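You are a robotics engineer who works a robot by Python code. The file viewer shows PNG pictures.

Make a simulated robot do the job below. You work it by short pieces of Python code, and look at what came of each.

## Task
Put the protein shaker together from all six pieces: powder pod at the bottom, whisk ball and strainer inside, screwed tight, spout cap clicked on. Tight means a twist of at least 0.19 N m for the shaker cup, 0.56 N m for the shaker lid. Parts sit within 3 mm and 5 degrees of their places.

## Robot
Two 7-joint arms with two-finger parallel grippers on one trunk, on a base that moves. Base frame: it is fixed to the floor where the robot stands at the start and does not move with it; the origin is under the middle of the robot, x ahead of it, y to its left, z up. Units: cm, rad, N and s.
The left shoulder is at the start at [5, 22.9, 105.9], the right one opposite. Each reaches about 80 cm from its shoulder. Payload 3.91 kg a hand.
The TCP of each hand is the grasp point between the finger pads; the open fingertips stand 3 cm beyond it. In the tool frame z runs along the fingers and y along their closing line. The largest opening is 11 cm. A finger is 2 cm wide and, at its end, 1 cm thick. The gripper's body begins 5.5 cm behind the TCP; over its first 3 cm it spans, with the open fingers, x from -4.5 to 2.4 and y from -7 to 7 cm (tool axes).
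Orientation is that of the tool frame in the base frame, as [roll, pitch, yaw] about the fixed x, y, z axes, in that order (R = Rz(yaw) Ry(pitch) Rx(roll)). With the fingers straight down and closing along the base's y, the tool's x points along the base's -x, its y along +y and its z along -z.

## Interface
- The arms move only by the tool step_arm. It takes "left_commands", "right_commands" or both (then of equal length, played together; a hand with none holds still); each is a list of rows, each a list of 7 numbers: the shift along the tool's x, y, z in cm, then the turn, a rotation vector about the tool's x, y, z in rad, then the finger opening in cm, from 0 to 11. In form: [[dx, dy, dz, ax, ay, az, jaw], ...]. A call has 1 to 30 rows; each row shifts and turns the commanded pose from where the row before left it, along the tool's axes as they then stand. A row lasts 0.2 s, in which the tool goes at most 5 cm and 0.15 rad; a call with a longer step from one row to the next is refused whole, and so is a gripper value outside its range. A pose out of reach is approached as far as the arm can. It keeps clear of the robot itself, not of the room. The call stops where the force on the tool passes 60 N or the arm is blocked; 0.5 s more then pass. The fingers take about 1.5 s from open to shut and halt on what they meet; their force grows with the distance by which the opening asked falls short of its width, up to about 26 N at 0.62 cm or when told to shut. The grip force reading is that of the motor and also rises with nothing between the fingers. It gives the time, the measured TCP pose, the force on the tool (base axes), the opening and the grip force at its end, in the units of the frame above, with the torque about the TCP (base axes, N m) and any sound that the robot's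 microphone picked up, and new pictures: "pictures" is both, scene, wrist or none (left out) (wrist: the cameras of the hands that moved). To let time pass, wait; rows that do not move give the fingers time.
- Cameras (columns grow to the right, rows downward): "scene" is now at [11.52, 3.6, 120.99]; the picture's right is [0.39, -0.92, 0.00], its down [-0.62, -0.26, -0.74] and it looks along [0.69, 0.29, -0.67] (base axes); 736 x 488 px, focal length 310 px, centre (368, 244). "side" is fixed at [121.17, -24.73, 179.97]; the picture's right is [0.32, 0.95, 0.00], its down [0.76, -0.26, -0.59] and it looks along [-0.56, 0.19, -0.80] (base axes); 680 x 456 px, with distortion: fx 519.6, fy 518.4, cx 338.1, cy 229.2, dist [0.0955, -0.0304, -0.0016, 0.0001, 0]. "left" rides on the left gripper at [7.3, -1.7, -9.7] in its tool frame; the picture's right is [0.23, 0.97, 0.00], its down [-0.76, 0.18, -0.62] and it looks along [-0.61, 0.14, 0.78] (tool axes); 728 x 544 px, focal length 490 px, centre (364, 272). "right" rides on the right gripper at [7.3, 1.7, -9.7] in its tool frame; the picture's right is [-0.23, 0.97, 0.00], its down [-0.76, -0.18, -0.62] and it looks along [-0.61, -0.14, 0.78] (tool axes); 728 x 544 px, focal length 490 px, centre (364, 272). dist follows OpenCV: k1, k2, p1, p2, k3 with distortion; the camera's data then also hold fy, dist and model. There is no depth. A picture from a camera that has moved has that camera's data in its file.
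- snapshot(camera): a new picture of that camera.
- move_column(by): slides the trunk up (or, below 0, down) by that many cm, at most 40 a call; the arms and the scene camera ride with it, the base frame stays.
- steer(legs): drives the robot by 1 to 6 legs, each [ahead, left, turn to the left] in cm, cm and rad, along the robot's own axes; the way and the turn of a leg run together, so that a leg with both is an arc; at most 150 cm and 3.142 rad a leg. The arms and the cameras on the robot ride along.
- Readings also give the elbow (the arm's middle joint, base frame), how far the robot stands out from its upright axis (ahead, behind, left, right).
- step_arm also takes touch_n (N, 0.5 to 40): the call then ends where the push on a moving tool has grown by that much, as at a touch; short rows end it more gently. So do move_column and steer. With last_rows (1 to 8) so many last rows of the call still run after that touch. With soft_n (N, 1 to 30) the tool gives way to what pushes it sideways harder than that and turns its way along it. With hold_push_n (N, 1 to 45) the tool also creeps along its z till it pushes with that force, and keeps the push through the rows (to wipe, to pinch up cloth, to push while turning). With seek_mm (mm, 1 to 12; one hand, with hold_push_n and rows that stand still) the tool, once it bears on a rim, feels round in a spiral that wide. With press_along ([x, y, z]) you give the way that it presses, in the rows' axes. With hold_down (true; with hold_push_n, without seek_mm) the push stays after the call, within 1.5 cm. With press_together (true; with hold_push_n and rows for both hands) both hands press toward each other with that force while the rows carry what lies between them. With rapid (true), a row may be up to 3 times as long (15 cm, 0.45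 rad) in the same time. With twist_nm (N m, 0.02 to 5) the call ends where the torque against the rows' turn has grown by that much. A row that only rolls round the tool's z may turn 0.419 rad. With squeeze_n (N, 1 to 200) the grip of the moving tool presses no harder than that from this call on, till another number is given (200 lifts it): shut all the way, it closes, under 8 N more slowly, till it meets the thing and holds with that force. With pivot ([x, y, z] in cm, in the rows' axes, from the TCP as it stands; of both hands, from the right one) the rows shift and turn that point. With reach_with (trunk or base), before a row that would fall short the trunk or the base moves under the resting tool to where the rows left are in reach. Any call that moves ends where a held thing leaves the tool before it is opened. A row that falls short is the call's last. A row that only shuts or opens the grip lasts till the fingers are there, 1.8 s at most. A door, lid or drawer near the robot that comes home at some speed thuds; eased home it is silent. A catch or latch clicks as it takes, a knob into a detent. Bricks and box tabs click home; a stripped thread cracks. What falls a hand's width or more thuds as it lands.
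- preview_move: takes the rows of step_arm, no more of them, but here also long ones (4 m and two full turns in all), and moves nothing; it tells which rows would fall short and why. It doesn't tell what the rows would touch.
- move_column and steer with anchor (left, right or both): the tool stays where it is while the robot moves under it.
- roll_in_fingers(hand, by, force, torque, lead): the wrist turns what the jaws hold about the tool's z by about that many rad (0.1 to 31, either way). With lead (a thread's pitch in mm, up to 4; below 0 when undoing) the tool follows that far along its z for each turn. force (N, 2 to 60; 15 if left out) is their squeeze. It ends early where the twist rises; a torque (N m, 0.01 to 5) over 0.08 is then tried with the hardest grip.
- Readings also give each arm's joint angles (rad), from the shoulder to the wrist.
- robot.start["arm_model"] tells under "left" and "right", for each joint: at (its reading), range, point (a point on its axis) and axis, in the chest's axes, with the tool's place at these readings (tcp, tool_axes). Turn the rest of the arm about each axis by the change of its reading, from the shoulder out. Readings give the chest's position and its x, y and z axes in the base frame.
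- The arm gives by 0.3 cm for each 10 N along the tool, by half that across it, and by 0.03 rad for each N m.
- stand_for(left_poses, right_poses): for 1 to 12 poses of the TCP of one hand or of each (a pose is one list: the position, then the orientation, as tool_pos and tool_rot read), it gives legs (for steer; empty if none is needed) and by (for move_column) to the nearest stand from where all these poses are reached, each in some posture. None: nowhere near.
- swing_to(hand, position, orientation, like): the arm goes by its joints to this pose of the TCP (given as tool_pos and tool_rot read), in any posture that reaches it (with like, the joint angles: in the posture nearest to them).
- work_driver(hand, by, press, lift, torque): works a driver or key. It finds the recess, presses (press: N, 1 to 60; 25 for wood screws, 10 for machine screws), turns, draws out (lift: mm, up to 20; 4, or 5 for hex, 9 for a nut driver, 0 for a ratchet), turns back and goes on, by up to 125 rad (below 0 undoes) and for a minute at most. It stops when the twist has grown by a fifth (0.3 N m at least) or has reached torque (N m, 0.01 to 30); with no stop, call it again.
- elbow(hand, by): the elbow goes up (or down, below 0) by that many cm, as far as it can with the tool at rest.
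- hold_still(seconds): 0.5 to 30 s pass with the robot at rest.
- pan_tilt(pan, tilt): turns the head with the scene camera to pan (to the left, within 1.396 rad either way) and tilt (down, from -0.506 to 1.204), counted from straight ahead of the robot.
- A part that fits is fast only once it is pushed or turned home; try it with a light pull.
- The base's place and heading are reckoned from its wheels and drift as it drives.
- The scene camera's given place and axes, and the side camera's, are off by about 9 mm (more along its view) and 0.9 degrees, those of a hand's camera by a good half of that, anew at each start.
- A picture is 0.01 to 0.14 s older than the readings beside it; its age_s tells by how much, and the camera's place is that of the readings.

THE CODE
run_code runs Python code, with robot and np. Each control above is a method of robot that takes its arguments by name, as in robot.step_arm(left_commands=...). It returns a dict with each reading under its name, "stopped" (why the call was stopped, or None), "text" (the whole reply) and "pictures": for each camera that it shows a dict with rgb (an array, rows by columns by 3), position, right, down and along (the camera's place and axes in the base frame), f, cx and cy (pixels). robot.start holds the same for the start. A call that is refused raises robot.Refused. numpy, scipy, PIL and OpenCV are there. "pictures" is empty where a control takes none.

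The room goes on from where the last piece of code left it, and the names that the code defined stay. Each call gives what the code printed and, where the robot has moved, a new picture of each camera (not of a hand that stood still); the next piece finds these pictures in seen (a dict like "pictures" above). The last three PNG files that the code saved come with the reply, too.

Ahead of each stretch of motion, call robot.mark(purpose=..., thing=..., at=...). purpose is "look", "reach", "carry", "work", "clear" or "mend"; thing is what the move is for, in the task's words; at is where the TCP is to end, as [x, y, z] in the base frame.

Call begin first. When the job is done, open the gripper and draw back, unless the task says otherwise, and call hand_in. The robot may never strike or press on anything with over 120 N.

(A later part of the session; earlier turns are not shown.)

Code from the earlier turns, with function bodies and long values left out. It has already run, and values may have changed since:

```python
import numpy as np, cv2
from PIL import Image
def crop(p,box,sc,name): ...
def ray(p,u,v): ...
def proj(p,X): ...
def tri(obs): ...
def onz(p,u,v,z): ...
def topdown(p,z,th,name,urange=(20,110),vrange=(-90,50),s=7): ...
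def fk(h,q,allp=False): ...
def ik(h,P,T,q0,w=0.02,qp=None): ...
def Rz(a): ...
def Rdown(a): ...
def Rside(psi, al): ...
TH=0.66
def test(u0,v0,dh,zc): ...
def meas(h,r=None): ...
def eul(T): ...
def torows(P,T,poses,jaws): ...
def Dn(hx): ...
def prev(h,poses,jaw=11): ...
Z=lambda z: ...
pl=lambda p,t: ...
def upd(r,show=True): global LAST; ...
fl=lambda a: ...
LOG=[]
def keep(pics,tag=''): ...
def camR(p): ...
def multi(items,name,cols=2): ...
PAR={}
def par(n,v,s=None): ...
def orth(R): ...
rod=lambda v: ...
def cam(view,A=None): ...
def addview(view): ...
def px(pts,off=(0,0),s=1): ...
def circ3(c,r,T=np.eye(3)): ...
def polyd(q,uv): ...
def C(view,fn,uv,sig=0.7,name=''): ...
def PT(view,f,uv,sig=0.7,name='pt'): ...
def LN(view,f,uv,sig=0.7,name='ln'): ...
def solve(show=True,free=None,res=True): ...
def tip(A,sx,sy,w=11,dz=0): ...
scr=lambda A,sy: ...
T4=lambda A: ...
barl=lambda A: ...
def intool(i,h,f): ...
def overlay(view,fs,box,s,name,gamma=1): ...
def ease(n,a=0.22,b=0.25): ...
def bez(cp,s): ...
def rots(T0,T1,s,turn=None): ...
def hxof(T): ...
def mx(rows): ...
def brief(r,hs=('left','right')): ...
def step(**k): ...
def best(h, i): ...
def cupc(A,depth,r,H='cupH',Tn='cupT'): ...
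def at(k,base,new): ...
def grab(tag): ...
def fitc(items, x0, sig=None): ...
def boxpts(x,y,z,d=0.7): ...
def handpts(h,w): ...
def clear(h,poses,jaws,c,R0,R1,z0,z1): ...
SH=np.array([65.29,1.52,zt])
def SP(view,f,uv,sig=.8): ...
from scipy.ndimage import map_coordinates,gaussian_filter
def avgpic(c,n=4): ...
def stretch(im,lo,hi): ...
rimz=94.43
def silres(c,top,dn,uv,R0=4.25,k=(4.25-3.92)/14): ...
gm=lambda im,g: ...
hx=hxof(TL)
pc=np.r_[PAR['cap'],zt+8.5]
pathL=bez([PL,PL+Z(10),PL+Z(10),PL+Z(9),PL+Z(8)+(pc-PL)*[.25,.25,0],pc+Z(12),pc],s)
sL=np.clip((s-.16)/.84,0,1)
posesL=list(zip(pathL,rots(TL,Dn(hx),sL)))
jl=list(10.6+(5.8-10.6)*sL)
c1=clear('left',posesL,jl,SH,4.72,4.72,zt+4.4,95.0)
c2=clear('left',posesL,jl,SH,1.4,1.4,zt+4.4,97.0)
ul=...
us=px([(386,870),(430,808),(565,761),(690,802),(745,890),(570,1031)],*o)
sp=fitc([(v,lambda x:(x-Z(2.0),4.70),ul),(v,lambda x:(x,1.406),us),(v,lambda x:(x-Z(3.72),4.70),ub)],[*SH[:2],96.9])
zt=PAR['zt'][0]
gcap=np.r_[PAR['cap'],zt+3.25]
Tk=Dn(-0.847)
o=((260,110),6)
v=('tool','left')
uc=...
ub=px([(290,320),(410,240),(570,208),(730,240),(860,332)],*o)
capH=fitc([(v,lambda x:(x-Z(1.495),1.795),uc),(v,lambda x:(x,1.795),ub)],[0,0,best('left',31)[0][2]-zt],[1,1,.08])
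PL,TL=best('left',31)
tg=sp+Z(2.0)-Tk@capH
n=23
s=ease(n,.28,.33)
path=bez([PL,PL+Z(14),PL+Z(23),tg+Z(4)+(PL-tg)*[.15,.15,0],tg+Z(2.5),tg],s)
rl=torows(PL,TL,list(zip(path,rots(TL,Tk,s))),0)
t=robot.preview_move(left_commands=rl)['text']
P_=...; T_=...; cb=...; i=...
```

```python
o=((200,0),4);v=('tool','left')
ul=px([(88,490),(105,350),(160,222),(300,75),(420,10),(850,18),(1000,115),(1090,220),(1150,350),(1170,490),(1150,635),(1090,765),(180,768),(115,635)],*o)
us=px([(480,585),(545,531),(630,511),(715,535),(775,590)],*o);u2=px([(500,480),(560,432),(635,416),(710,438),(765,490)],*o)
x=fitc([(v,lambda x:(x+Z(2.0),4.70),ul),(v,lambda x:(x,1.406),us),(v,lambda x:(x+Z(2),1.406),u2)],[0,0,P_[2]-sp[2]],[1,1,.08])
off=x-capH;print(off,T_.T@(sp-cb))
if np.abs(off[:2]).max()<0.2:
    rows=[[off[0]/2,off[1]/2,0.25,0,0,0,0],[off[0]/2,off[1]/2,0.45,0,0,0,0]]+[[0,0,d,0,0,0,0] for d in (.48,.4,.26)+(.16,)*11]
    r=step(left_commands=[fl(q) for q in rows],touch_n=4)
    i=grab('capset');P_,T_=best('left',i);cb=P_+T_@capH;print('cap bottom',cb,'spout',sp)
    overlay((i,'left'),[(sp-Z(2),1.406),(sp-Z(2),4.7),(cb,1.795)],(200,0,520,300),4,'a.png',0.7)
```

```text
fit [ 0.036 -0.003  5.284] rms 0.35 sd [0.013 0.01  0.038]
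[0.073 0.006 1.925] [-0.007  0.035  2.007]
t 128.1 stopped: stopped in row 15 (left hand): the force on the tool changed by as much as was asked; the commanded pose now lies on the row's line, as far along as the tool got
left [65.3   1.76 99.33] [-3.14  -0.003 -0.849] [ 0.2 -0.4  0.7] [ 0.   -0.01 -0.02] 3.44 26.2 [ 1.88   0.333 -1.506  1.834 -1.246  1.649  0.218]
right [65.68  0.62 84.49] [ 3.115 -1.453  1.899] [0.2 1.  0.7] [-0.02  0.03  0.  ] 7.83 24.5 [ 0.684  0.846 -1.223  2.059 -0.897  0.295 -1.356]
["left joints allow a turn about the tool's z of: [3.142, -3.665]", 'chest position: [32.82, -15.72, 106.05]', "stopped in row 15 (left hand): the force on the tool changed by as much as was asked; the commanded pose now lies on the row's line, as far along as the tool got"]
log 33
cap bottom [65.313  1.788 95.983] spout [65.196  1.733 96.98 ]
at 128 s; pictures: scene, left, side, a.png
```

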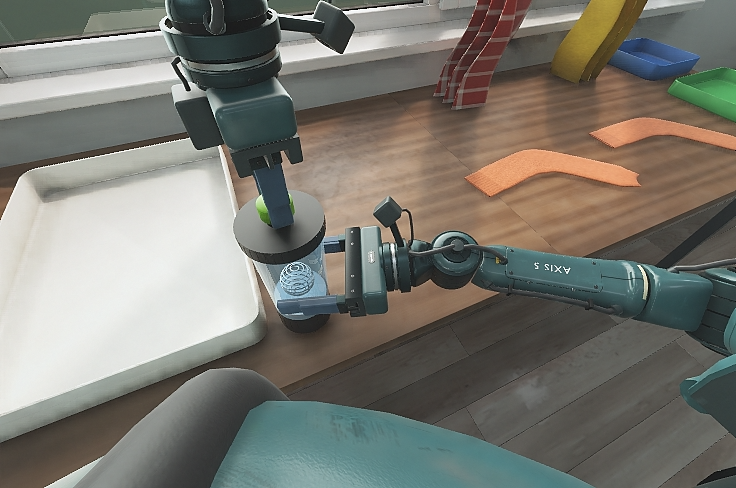

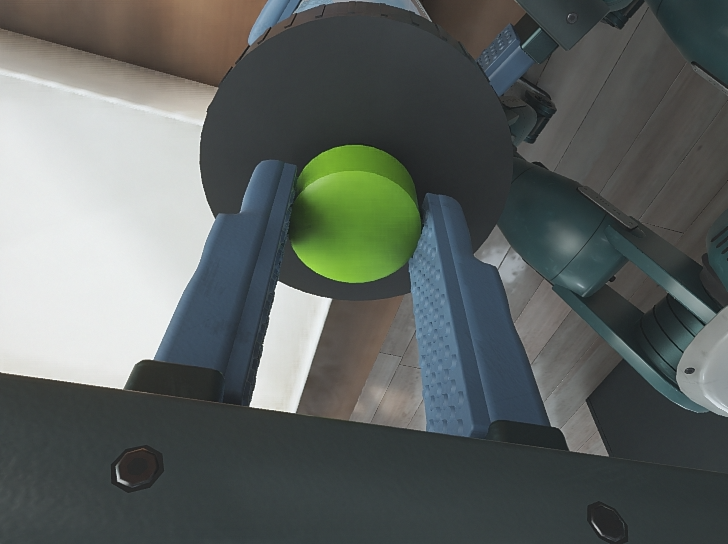

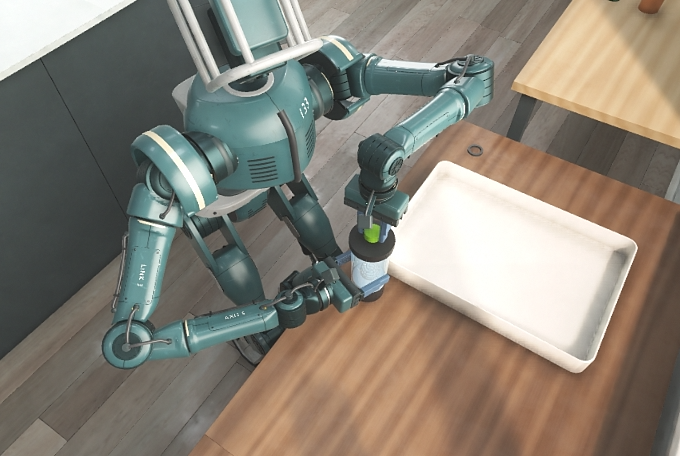

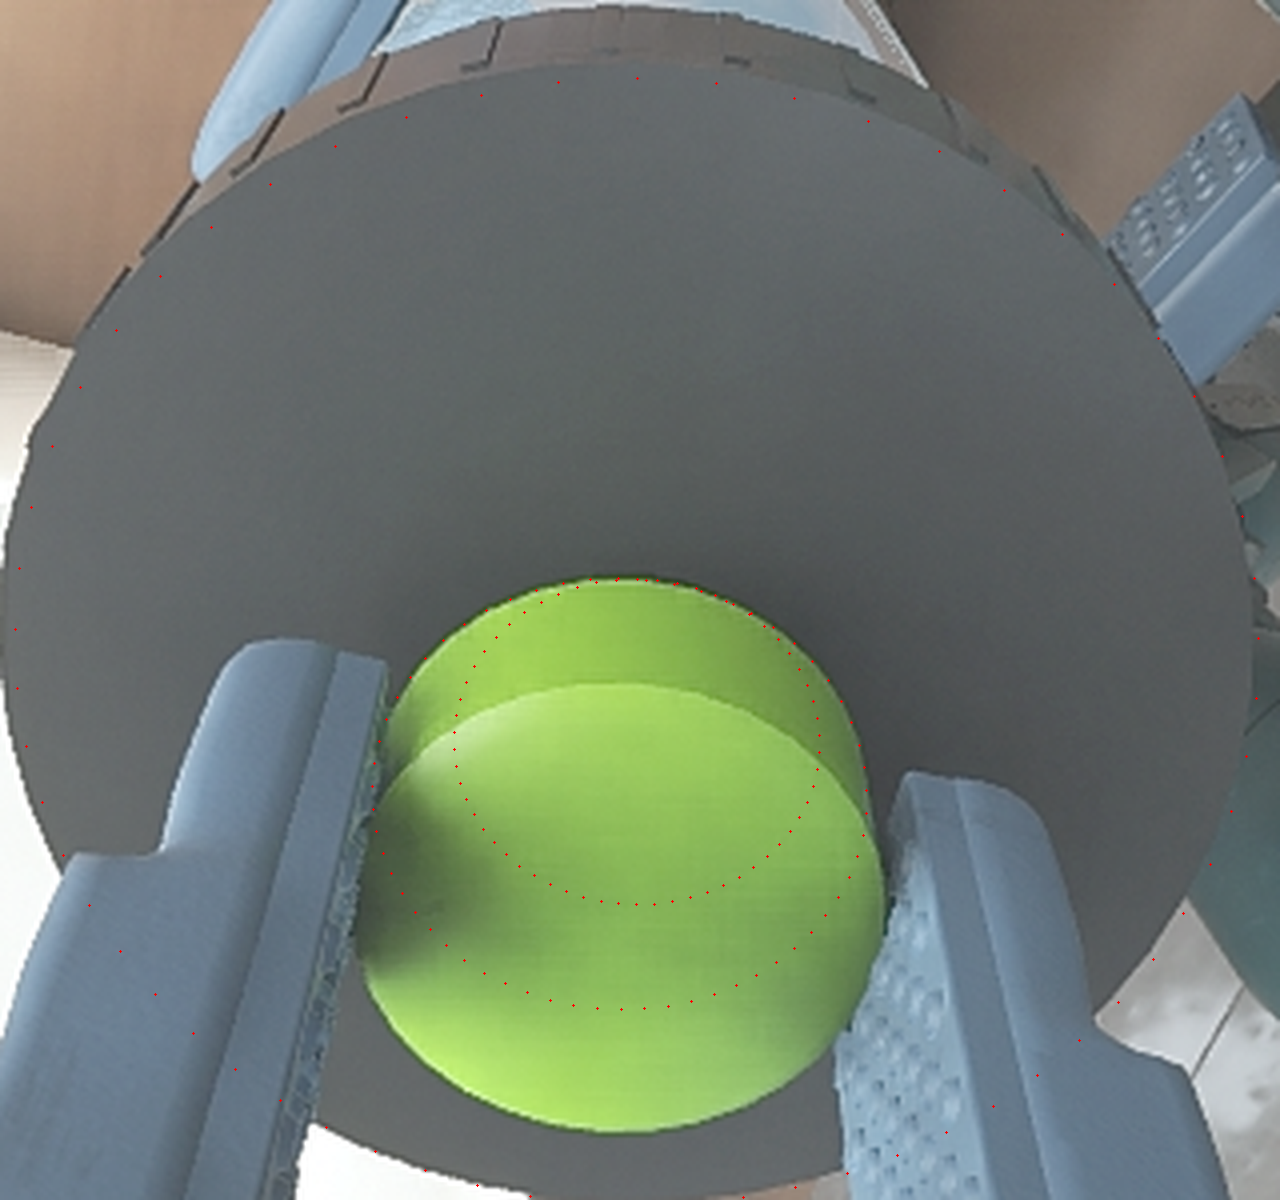

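```python
robot.mark(purpose='work',thing='spout cap',at=fl(P_-Z(0.3)))
r=step(left_commands=[[0,0,0.11,0,0,0,0]]*9+[[0]*7]*2,touch_n=30)
i=grab('cappress');P_,T_=best('left',i);cb=P_+T_@capH;print('cap bottom',cb,'spout',sp)
multi([(gm(LOG[k]['pics']['left']['rgb'],.7),(190,0,520,310),2.3) for k in (33,i)],'b.png')
```

```text
t 130.5 stopped: None
left [65.29  1.81 99.16] [-3.138 -0.009 -0.85 ] [-0.3  0.3 17.6] [-0.05  0.03 -0.05] 3.44 26.4 [ 1.874  0.337 -1.508  1.841 -1.257  1.642  0.218]
right [65.67  0.61 84.48] [ 3.111 -1.455  1.905] [ 1.8  1.  -0.4] [-0.02  0.06  0.  ] 7.83 24.0 [ 0.682  0.845 -1.222  2.058 -0.897  0.297 -1.356]
["left joints allow a turn about the tool's z of: [3.142, -3.665]", 'chest position: [32.87, -15.86, 106.01]', 'heard: snap']
log 34
cap bottom [65.285  1.764 95.812] spout [65.196  1.733 96.98 ]
at 131 s; pictures: scene, side, b.png
```

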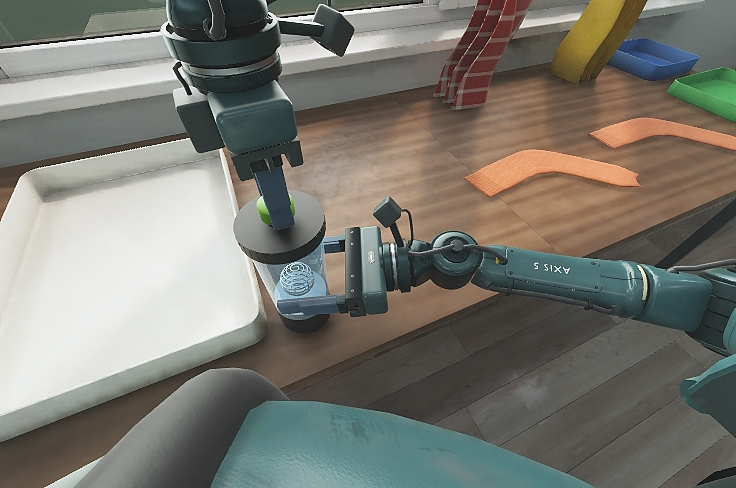

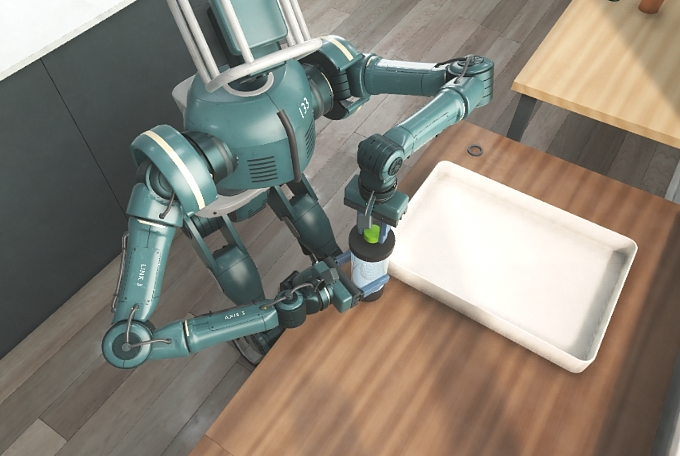

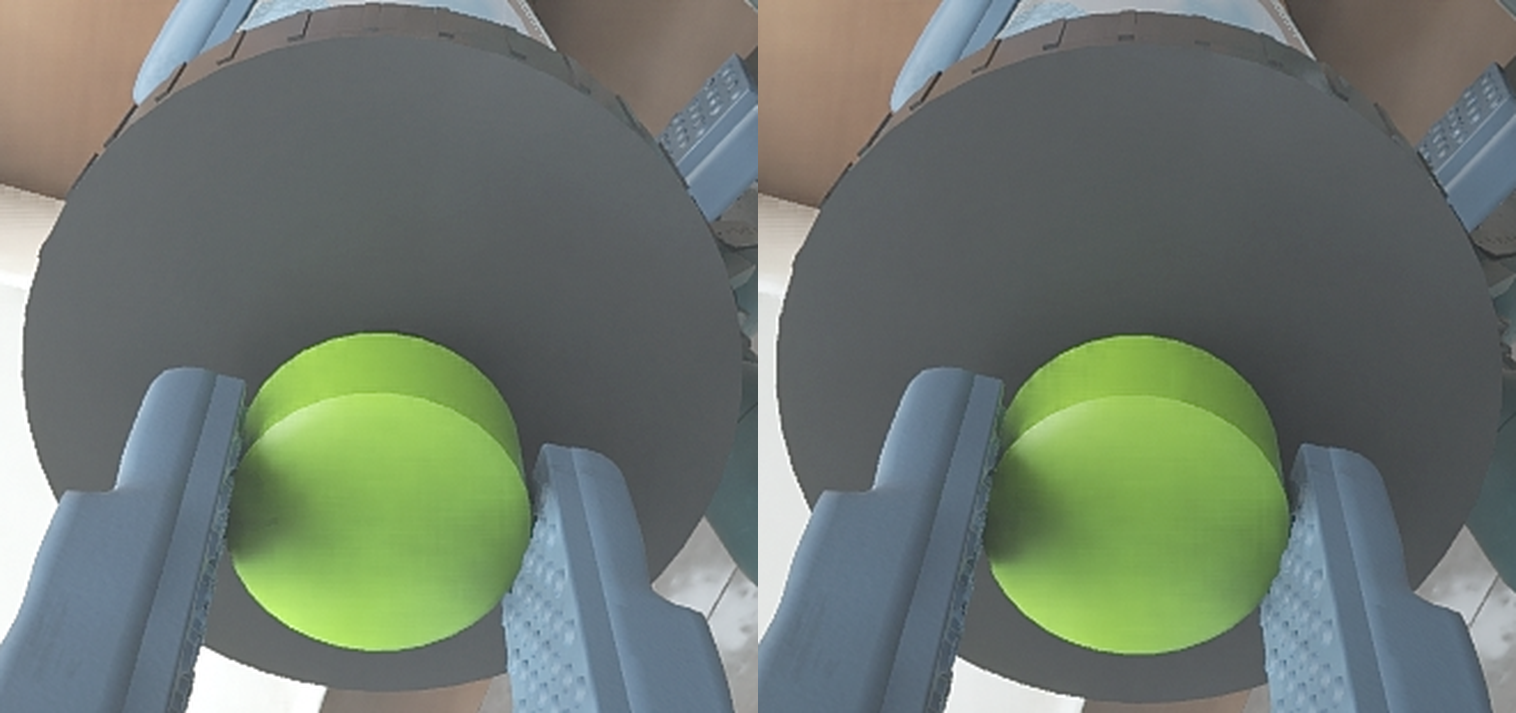

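```python
r=step(left_commands=[[0,0,-0.2,0,0,0,0]]*3+[[0,0,-0.16,0,0,0,0]]+[[0]*7]*3)
fz=r['left_contact_force'][2]
if fz>-2.5:
    r=step(left_commands=[[0,0,-float(min(0.3,0.05*(fz+4))),0,0,0,0]]+[[0]*7]*3)
i=grab('cappull');P_,T_=best('left',i);cb=P_+T_@capH;print('cap bottom',cb,'spout',sp)
multi([(gm(LOG[k]['pics']['left']['rgb'],.7),(190,0,520,310),2.3) for k in (34,i)],'b.png')
```

```text
t 132.0 stopped: None
left [65.32  1.83 99.17] [-3.137 -0.005 -0.848] [ 0.1 -1.2  2.3] [-0.03 -0.12 -0.04] 3.44 26.2 [ 1.876  0.335 -1.506  1.84  -1.253  1.646  0.218]
right [65.68  0.62 84.49] [ 3.118 -1.451  1.897] [0.  0.6 0.4] [-0.07  0.02  0.02] 7.83 24.4 [ 0.686  0.846 -1.223  2.059 -0.897  0.297 -1.354]
["left joints allow a turn about the tool's z of: [3.142, -3.665]", 'chest position: [32.9, -15.84, 106.03]']
t 132.9 stopped: None
left [65.3   1.95 99.1 ] [-3.138 -0.004 -0.848] [ 1.  -1.5 -5.4] [-0.06 -0.07 -0.02] 3.44 26.0 [ 1.876  0.337 -1.506  1.838 -1.25   1.648  0.216]
right [65.69  0.59 84.51] [ 3.112 -1.452  1.904] [-0.8  1.4  1.8] [-0.1   0.02  0.06] 7.83 24.1 [ 0.693  0.846 -1.229  2.061 -0.901  0.293 -1.347]
["left joints allow a turn about the tool's z of: [3.142, -3.665]", 'chest position: [32.91, -15.83, 106.03]']
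log 35
cap bottom [65.268  1.886 95.783] spout [65.196  1.733 96.98 ]
at 133 s; pictures: scene, side, b.png
```

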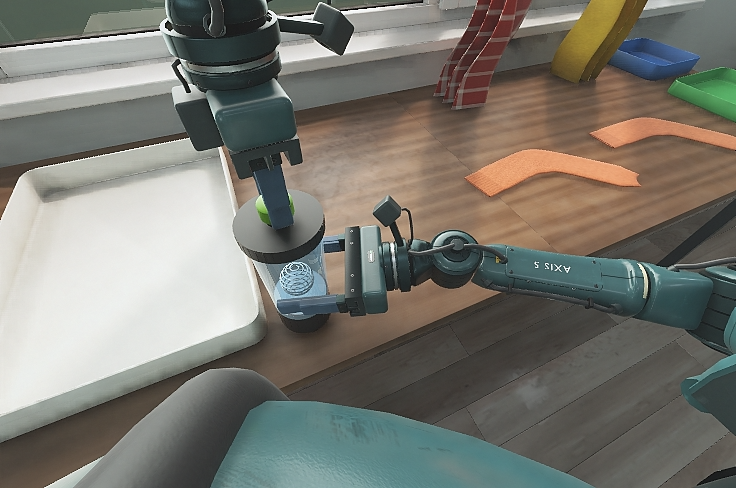

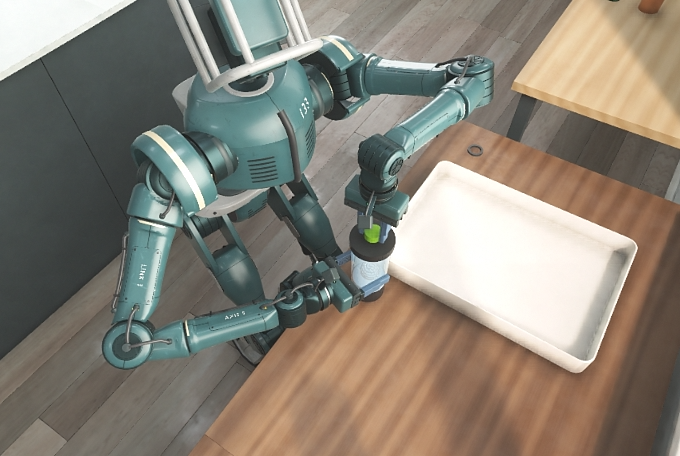

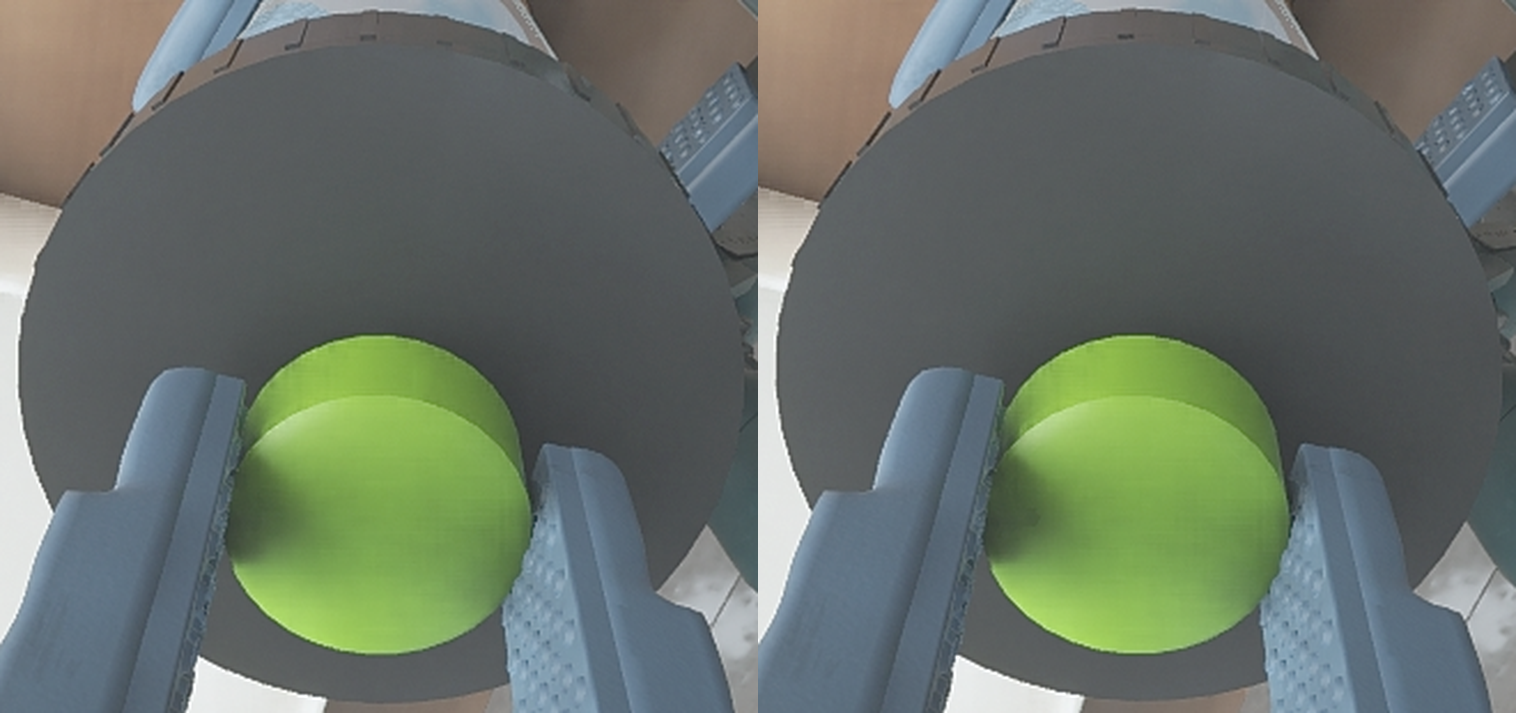

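```python
PL,TL=best('left',35);PR,TR=best('right',35)
eL=PL+np.array([-3,8,8.]);eR=PR-11*TR[:,2]
n=10;s=ease(n,.35,.4)
pL=list(zip(bez([PL,PL+Z(7),PL+Z(8),eL],s),[TL]*n));pR=list(zip(bez([PR,eR],s),[TR]*n))
jl=[5.5]*n;jr=[10.]*n
print(clear('left',pL,jl,np.r_[sp[:2],0],1.8,1.8,zt,97.4)[0],clear('right',pR,jr,SH,3.9,4.25,zt+4.4,rimz)[0])
rl=[[0]*6+[5.5]]*2+torows(PL,TL,pL,jl);rr=[[0]*7,[0]*6+[10.]]+torows(PR,TR,pR,jr)
t=robot.preview_move(left_commands=rl,right_commands=rr)['text'];print(t)
if t.startswith('every'):
    robot.mark(purpose='clear',thing='protein shaker',at=fl(eL))
    r=step(left_commands=rl,right_commands=rr)
    i=grab('done')
    fs=[([*SH[:2],zt],3.9),([*SH[:2],94.95],4.7),([*SH[:2],97.28],1.795)]
    overlay((i,'scene'),fs,(215,170,345,345),6,'a.png');overlay((i,'side'),fs,(335,205,410,315),10,'b.png')
    multi([(LOG[0]['pics']['side'],(280,100,680,420),1.8),(LOG[i]['pics']['side'],(280,100,680,420),1.8)],'c.png')
```

```text
[0.8 0.8 1.9 4.1 5.9 6.6 7.3 7.9 8.4 8.5] [0.9 0.9 0.9 1.3 2.1 3.3 4.4 5.3 5.9 6.1]
every row is in reach
t 137.0 stopped: None
left [ 62.33   9.85 107.36] [-3.138 -0.004 -0.85 ] [ 0.1 -0.5  0.9] [0.02 0.01 0.01] 5.53 0.0 [ 2.035  0.564 -1.457  1.824 -1.091  1.805  0.033]
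right [68.88 -9.87 85.81] [ 3.109 -1.453  1.904] [-1.1 -0.3  0.1] [-0.01 -0.03  0.02] 9.94 0.0 [ 0.358  1.14  -0.841  2.128 -0.588  0.56  -1.641]
["left joints allow a turn about the tool's z of: [3.142, -3.665]", "right joints allow a turn about the tool's z of: [5.76, -1.745]", 'chest position: [32.9, -15.84, 106.05]']
log 36
at 137 s; pictures: scene, right, left, side, a.png, b.png, c.png
```

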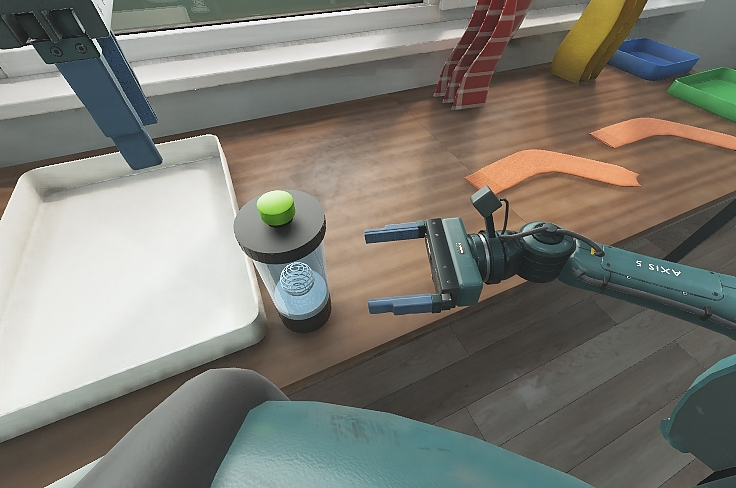

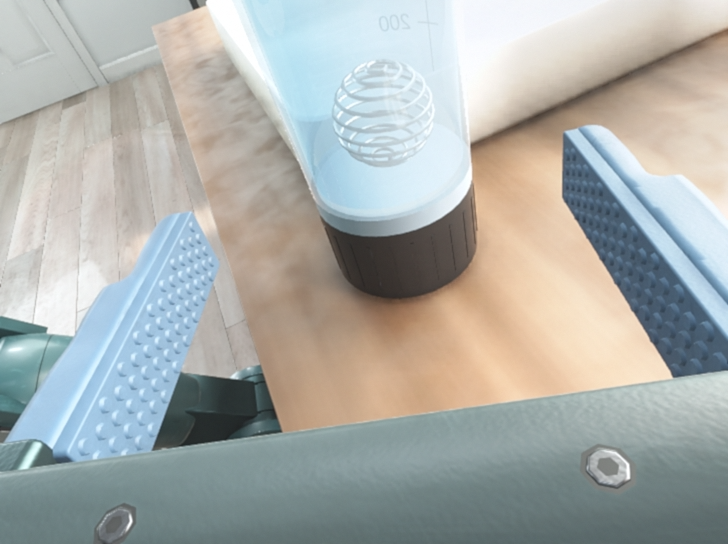

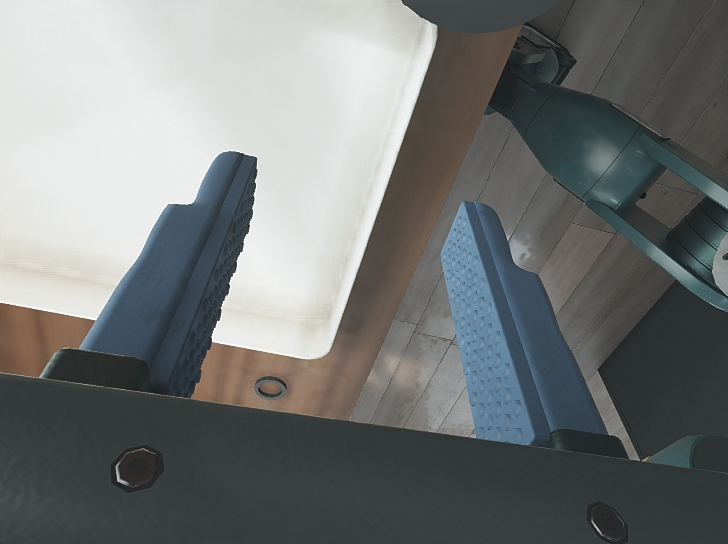

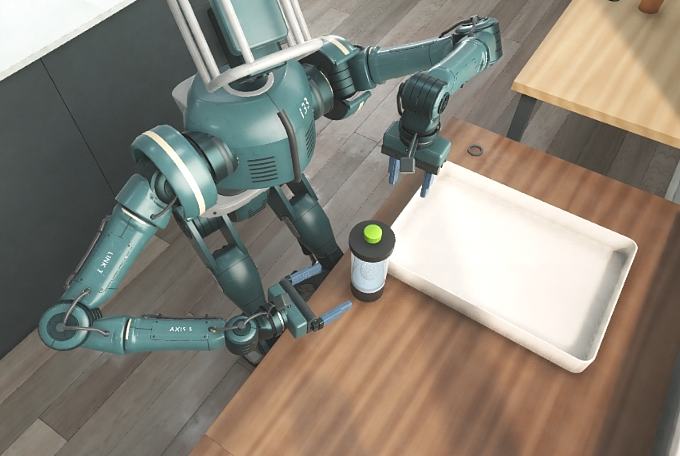

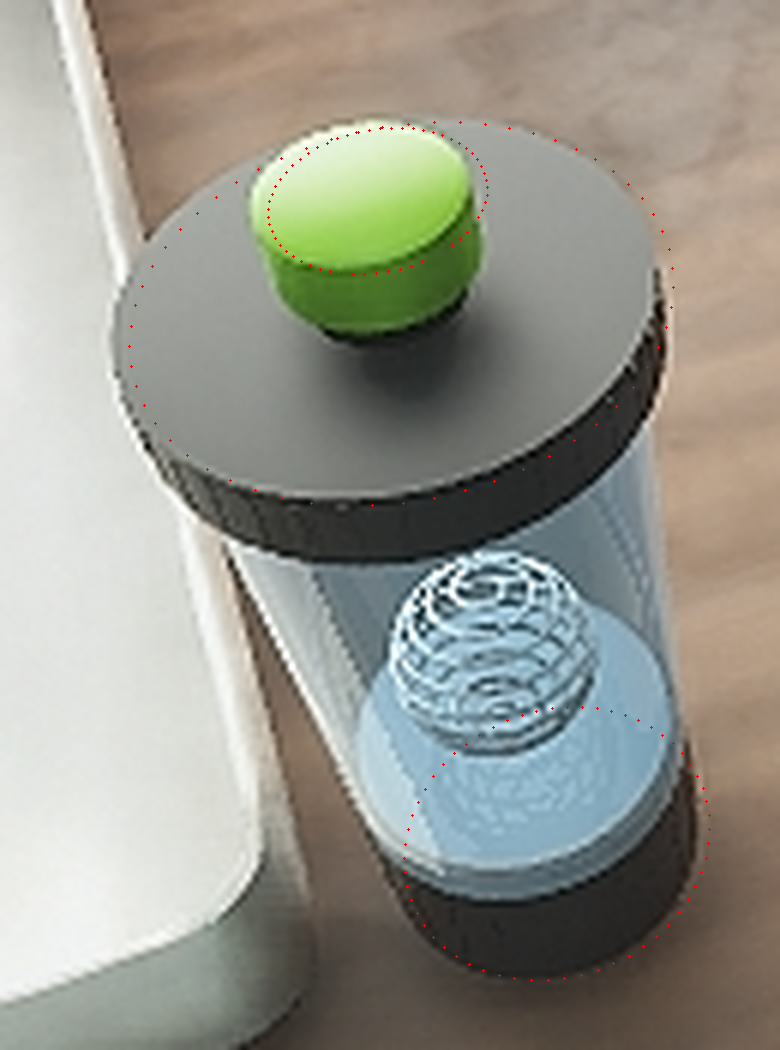

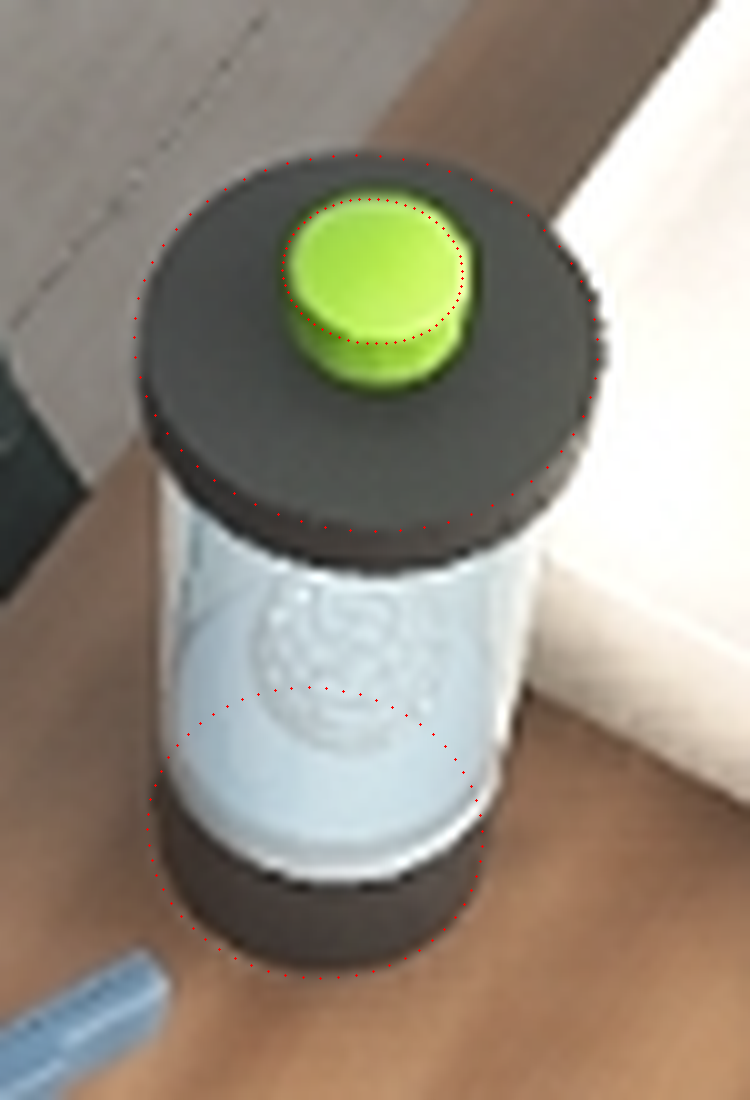

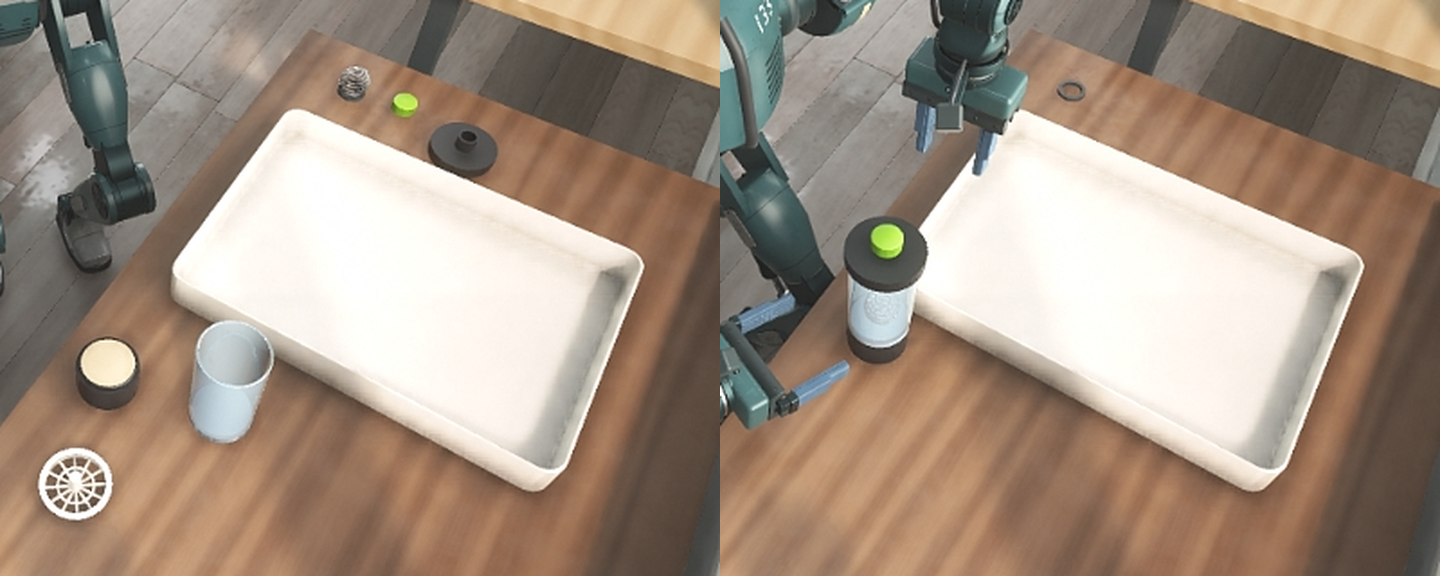

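```python
def unwrap(view,c,R,z0,z1,a0,a1):
    p=cam(view);A,Zs=np.meshgrid(np.radians(np.arange(a0,a1,0.1)),np.linspace(z1,z0,160))
    X=np.stack([c[0]+R*np.cos(A),c[1]+R*np.sin(A),Zs],-1).reshape(-1,3);uv=(proj(p,X).reshape(A.shape+(2,))-.5).astype(np.float32)
    im=cv2.remap(p['rgb'],uv[...,0],uv[...,1],cv2.INTER_CUBIC).astype(float).mean(-1);im-=gaussian_filter(im,25)
    return np.clip(128+im*14,0,255).astype(np.uint8)
cf=fitc([((36,'right'),lambda x:([x[0],x[1],zt],3.9),px([(350,283),(372,295),(398,298),(430,292),(458,277),(475,255)]))],SH[:2])
ims=[unwrap((11,'right'),[65.31,1.5],3.92,zt+.5,zt+4,-130,-30),unwrap((36,'right'),cf,3.92,zt+.5,zt+4,-130,-30),unwrap((19,'right'),SH,4.05,83,87,50,150),unwrap((36,'right'),cf,4.05,83,87,50,150)]
Image.fromarray(np.vstack(ims)).save('a.png')
```

```text
fit [65.362  1.76 ] rms 0.28 sd [0.04  0.035]
at 137 s; pictures: a.png
```

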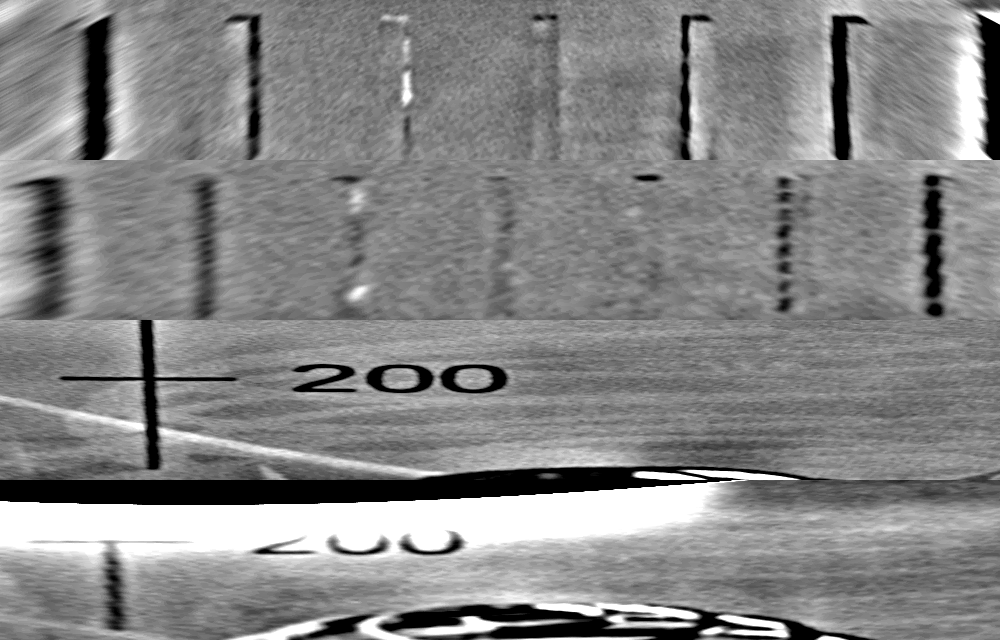

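Request:
hand_in()

```text
Handed in.
```

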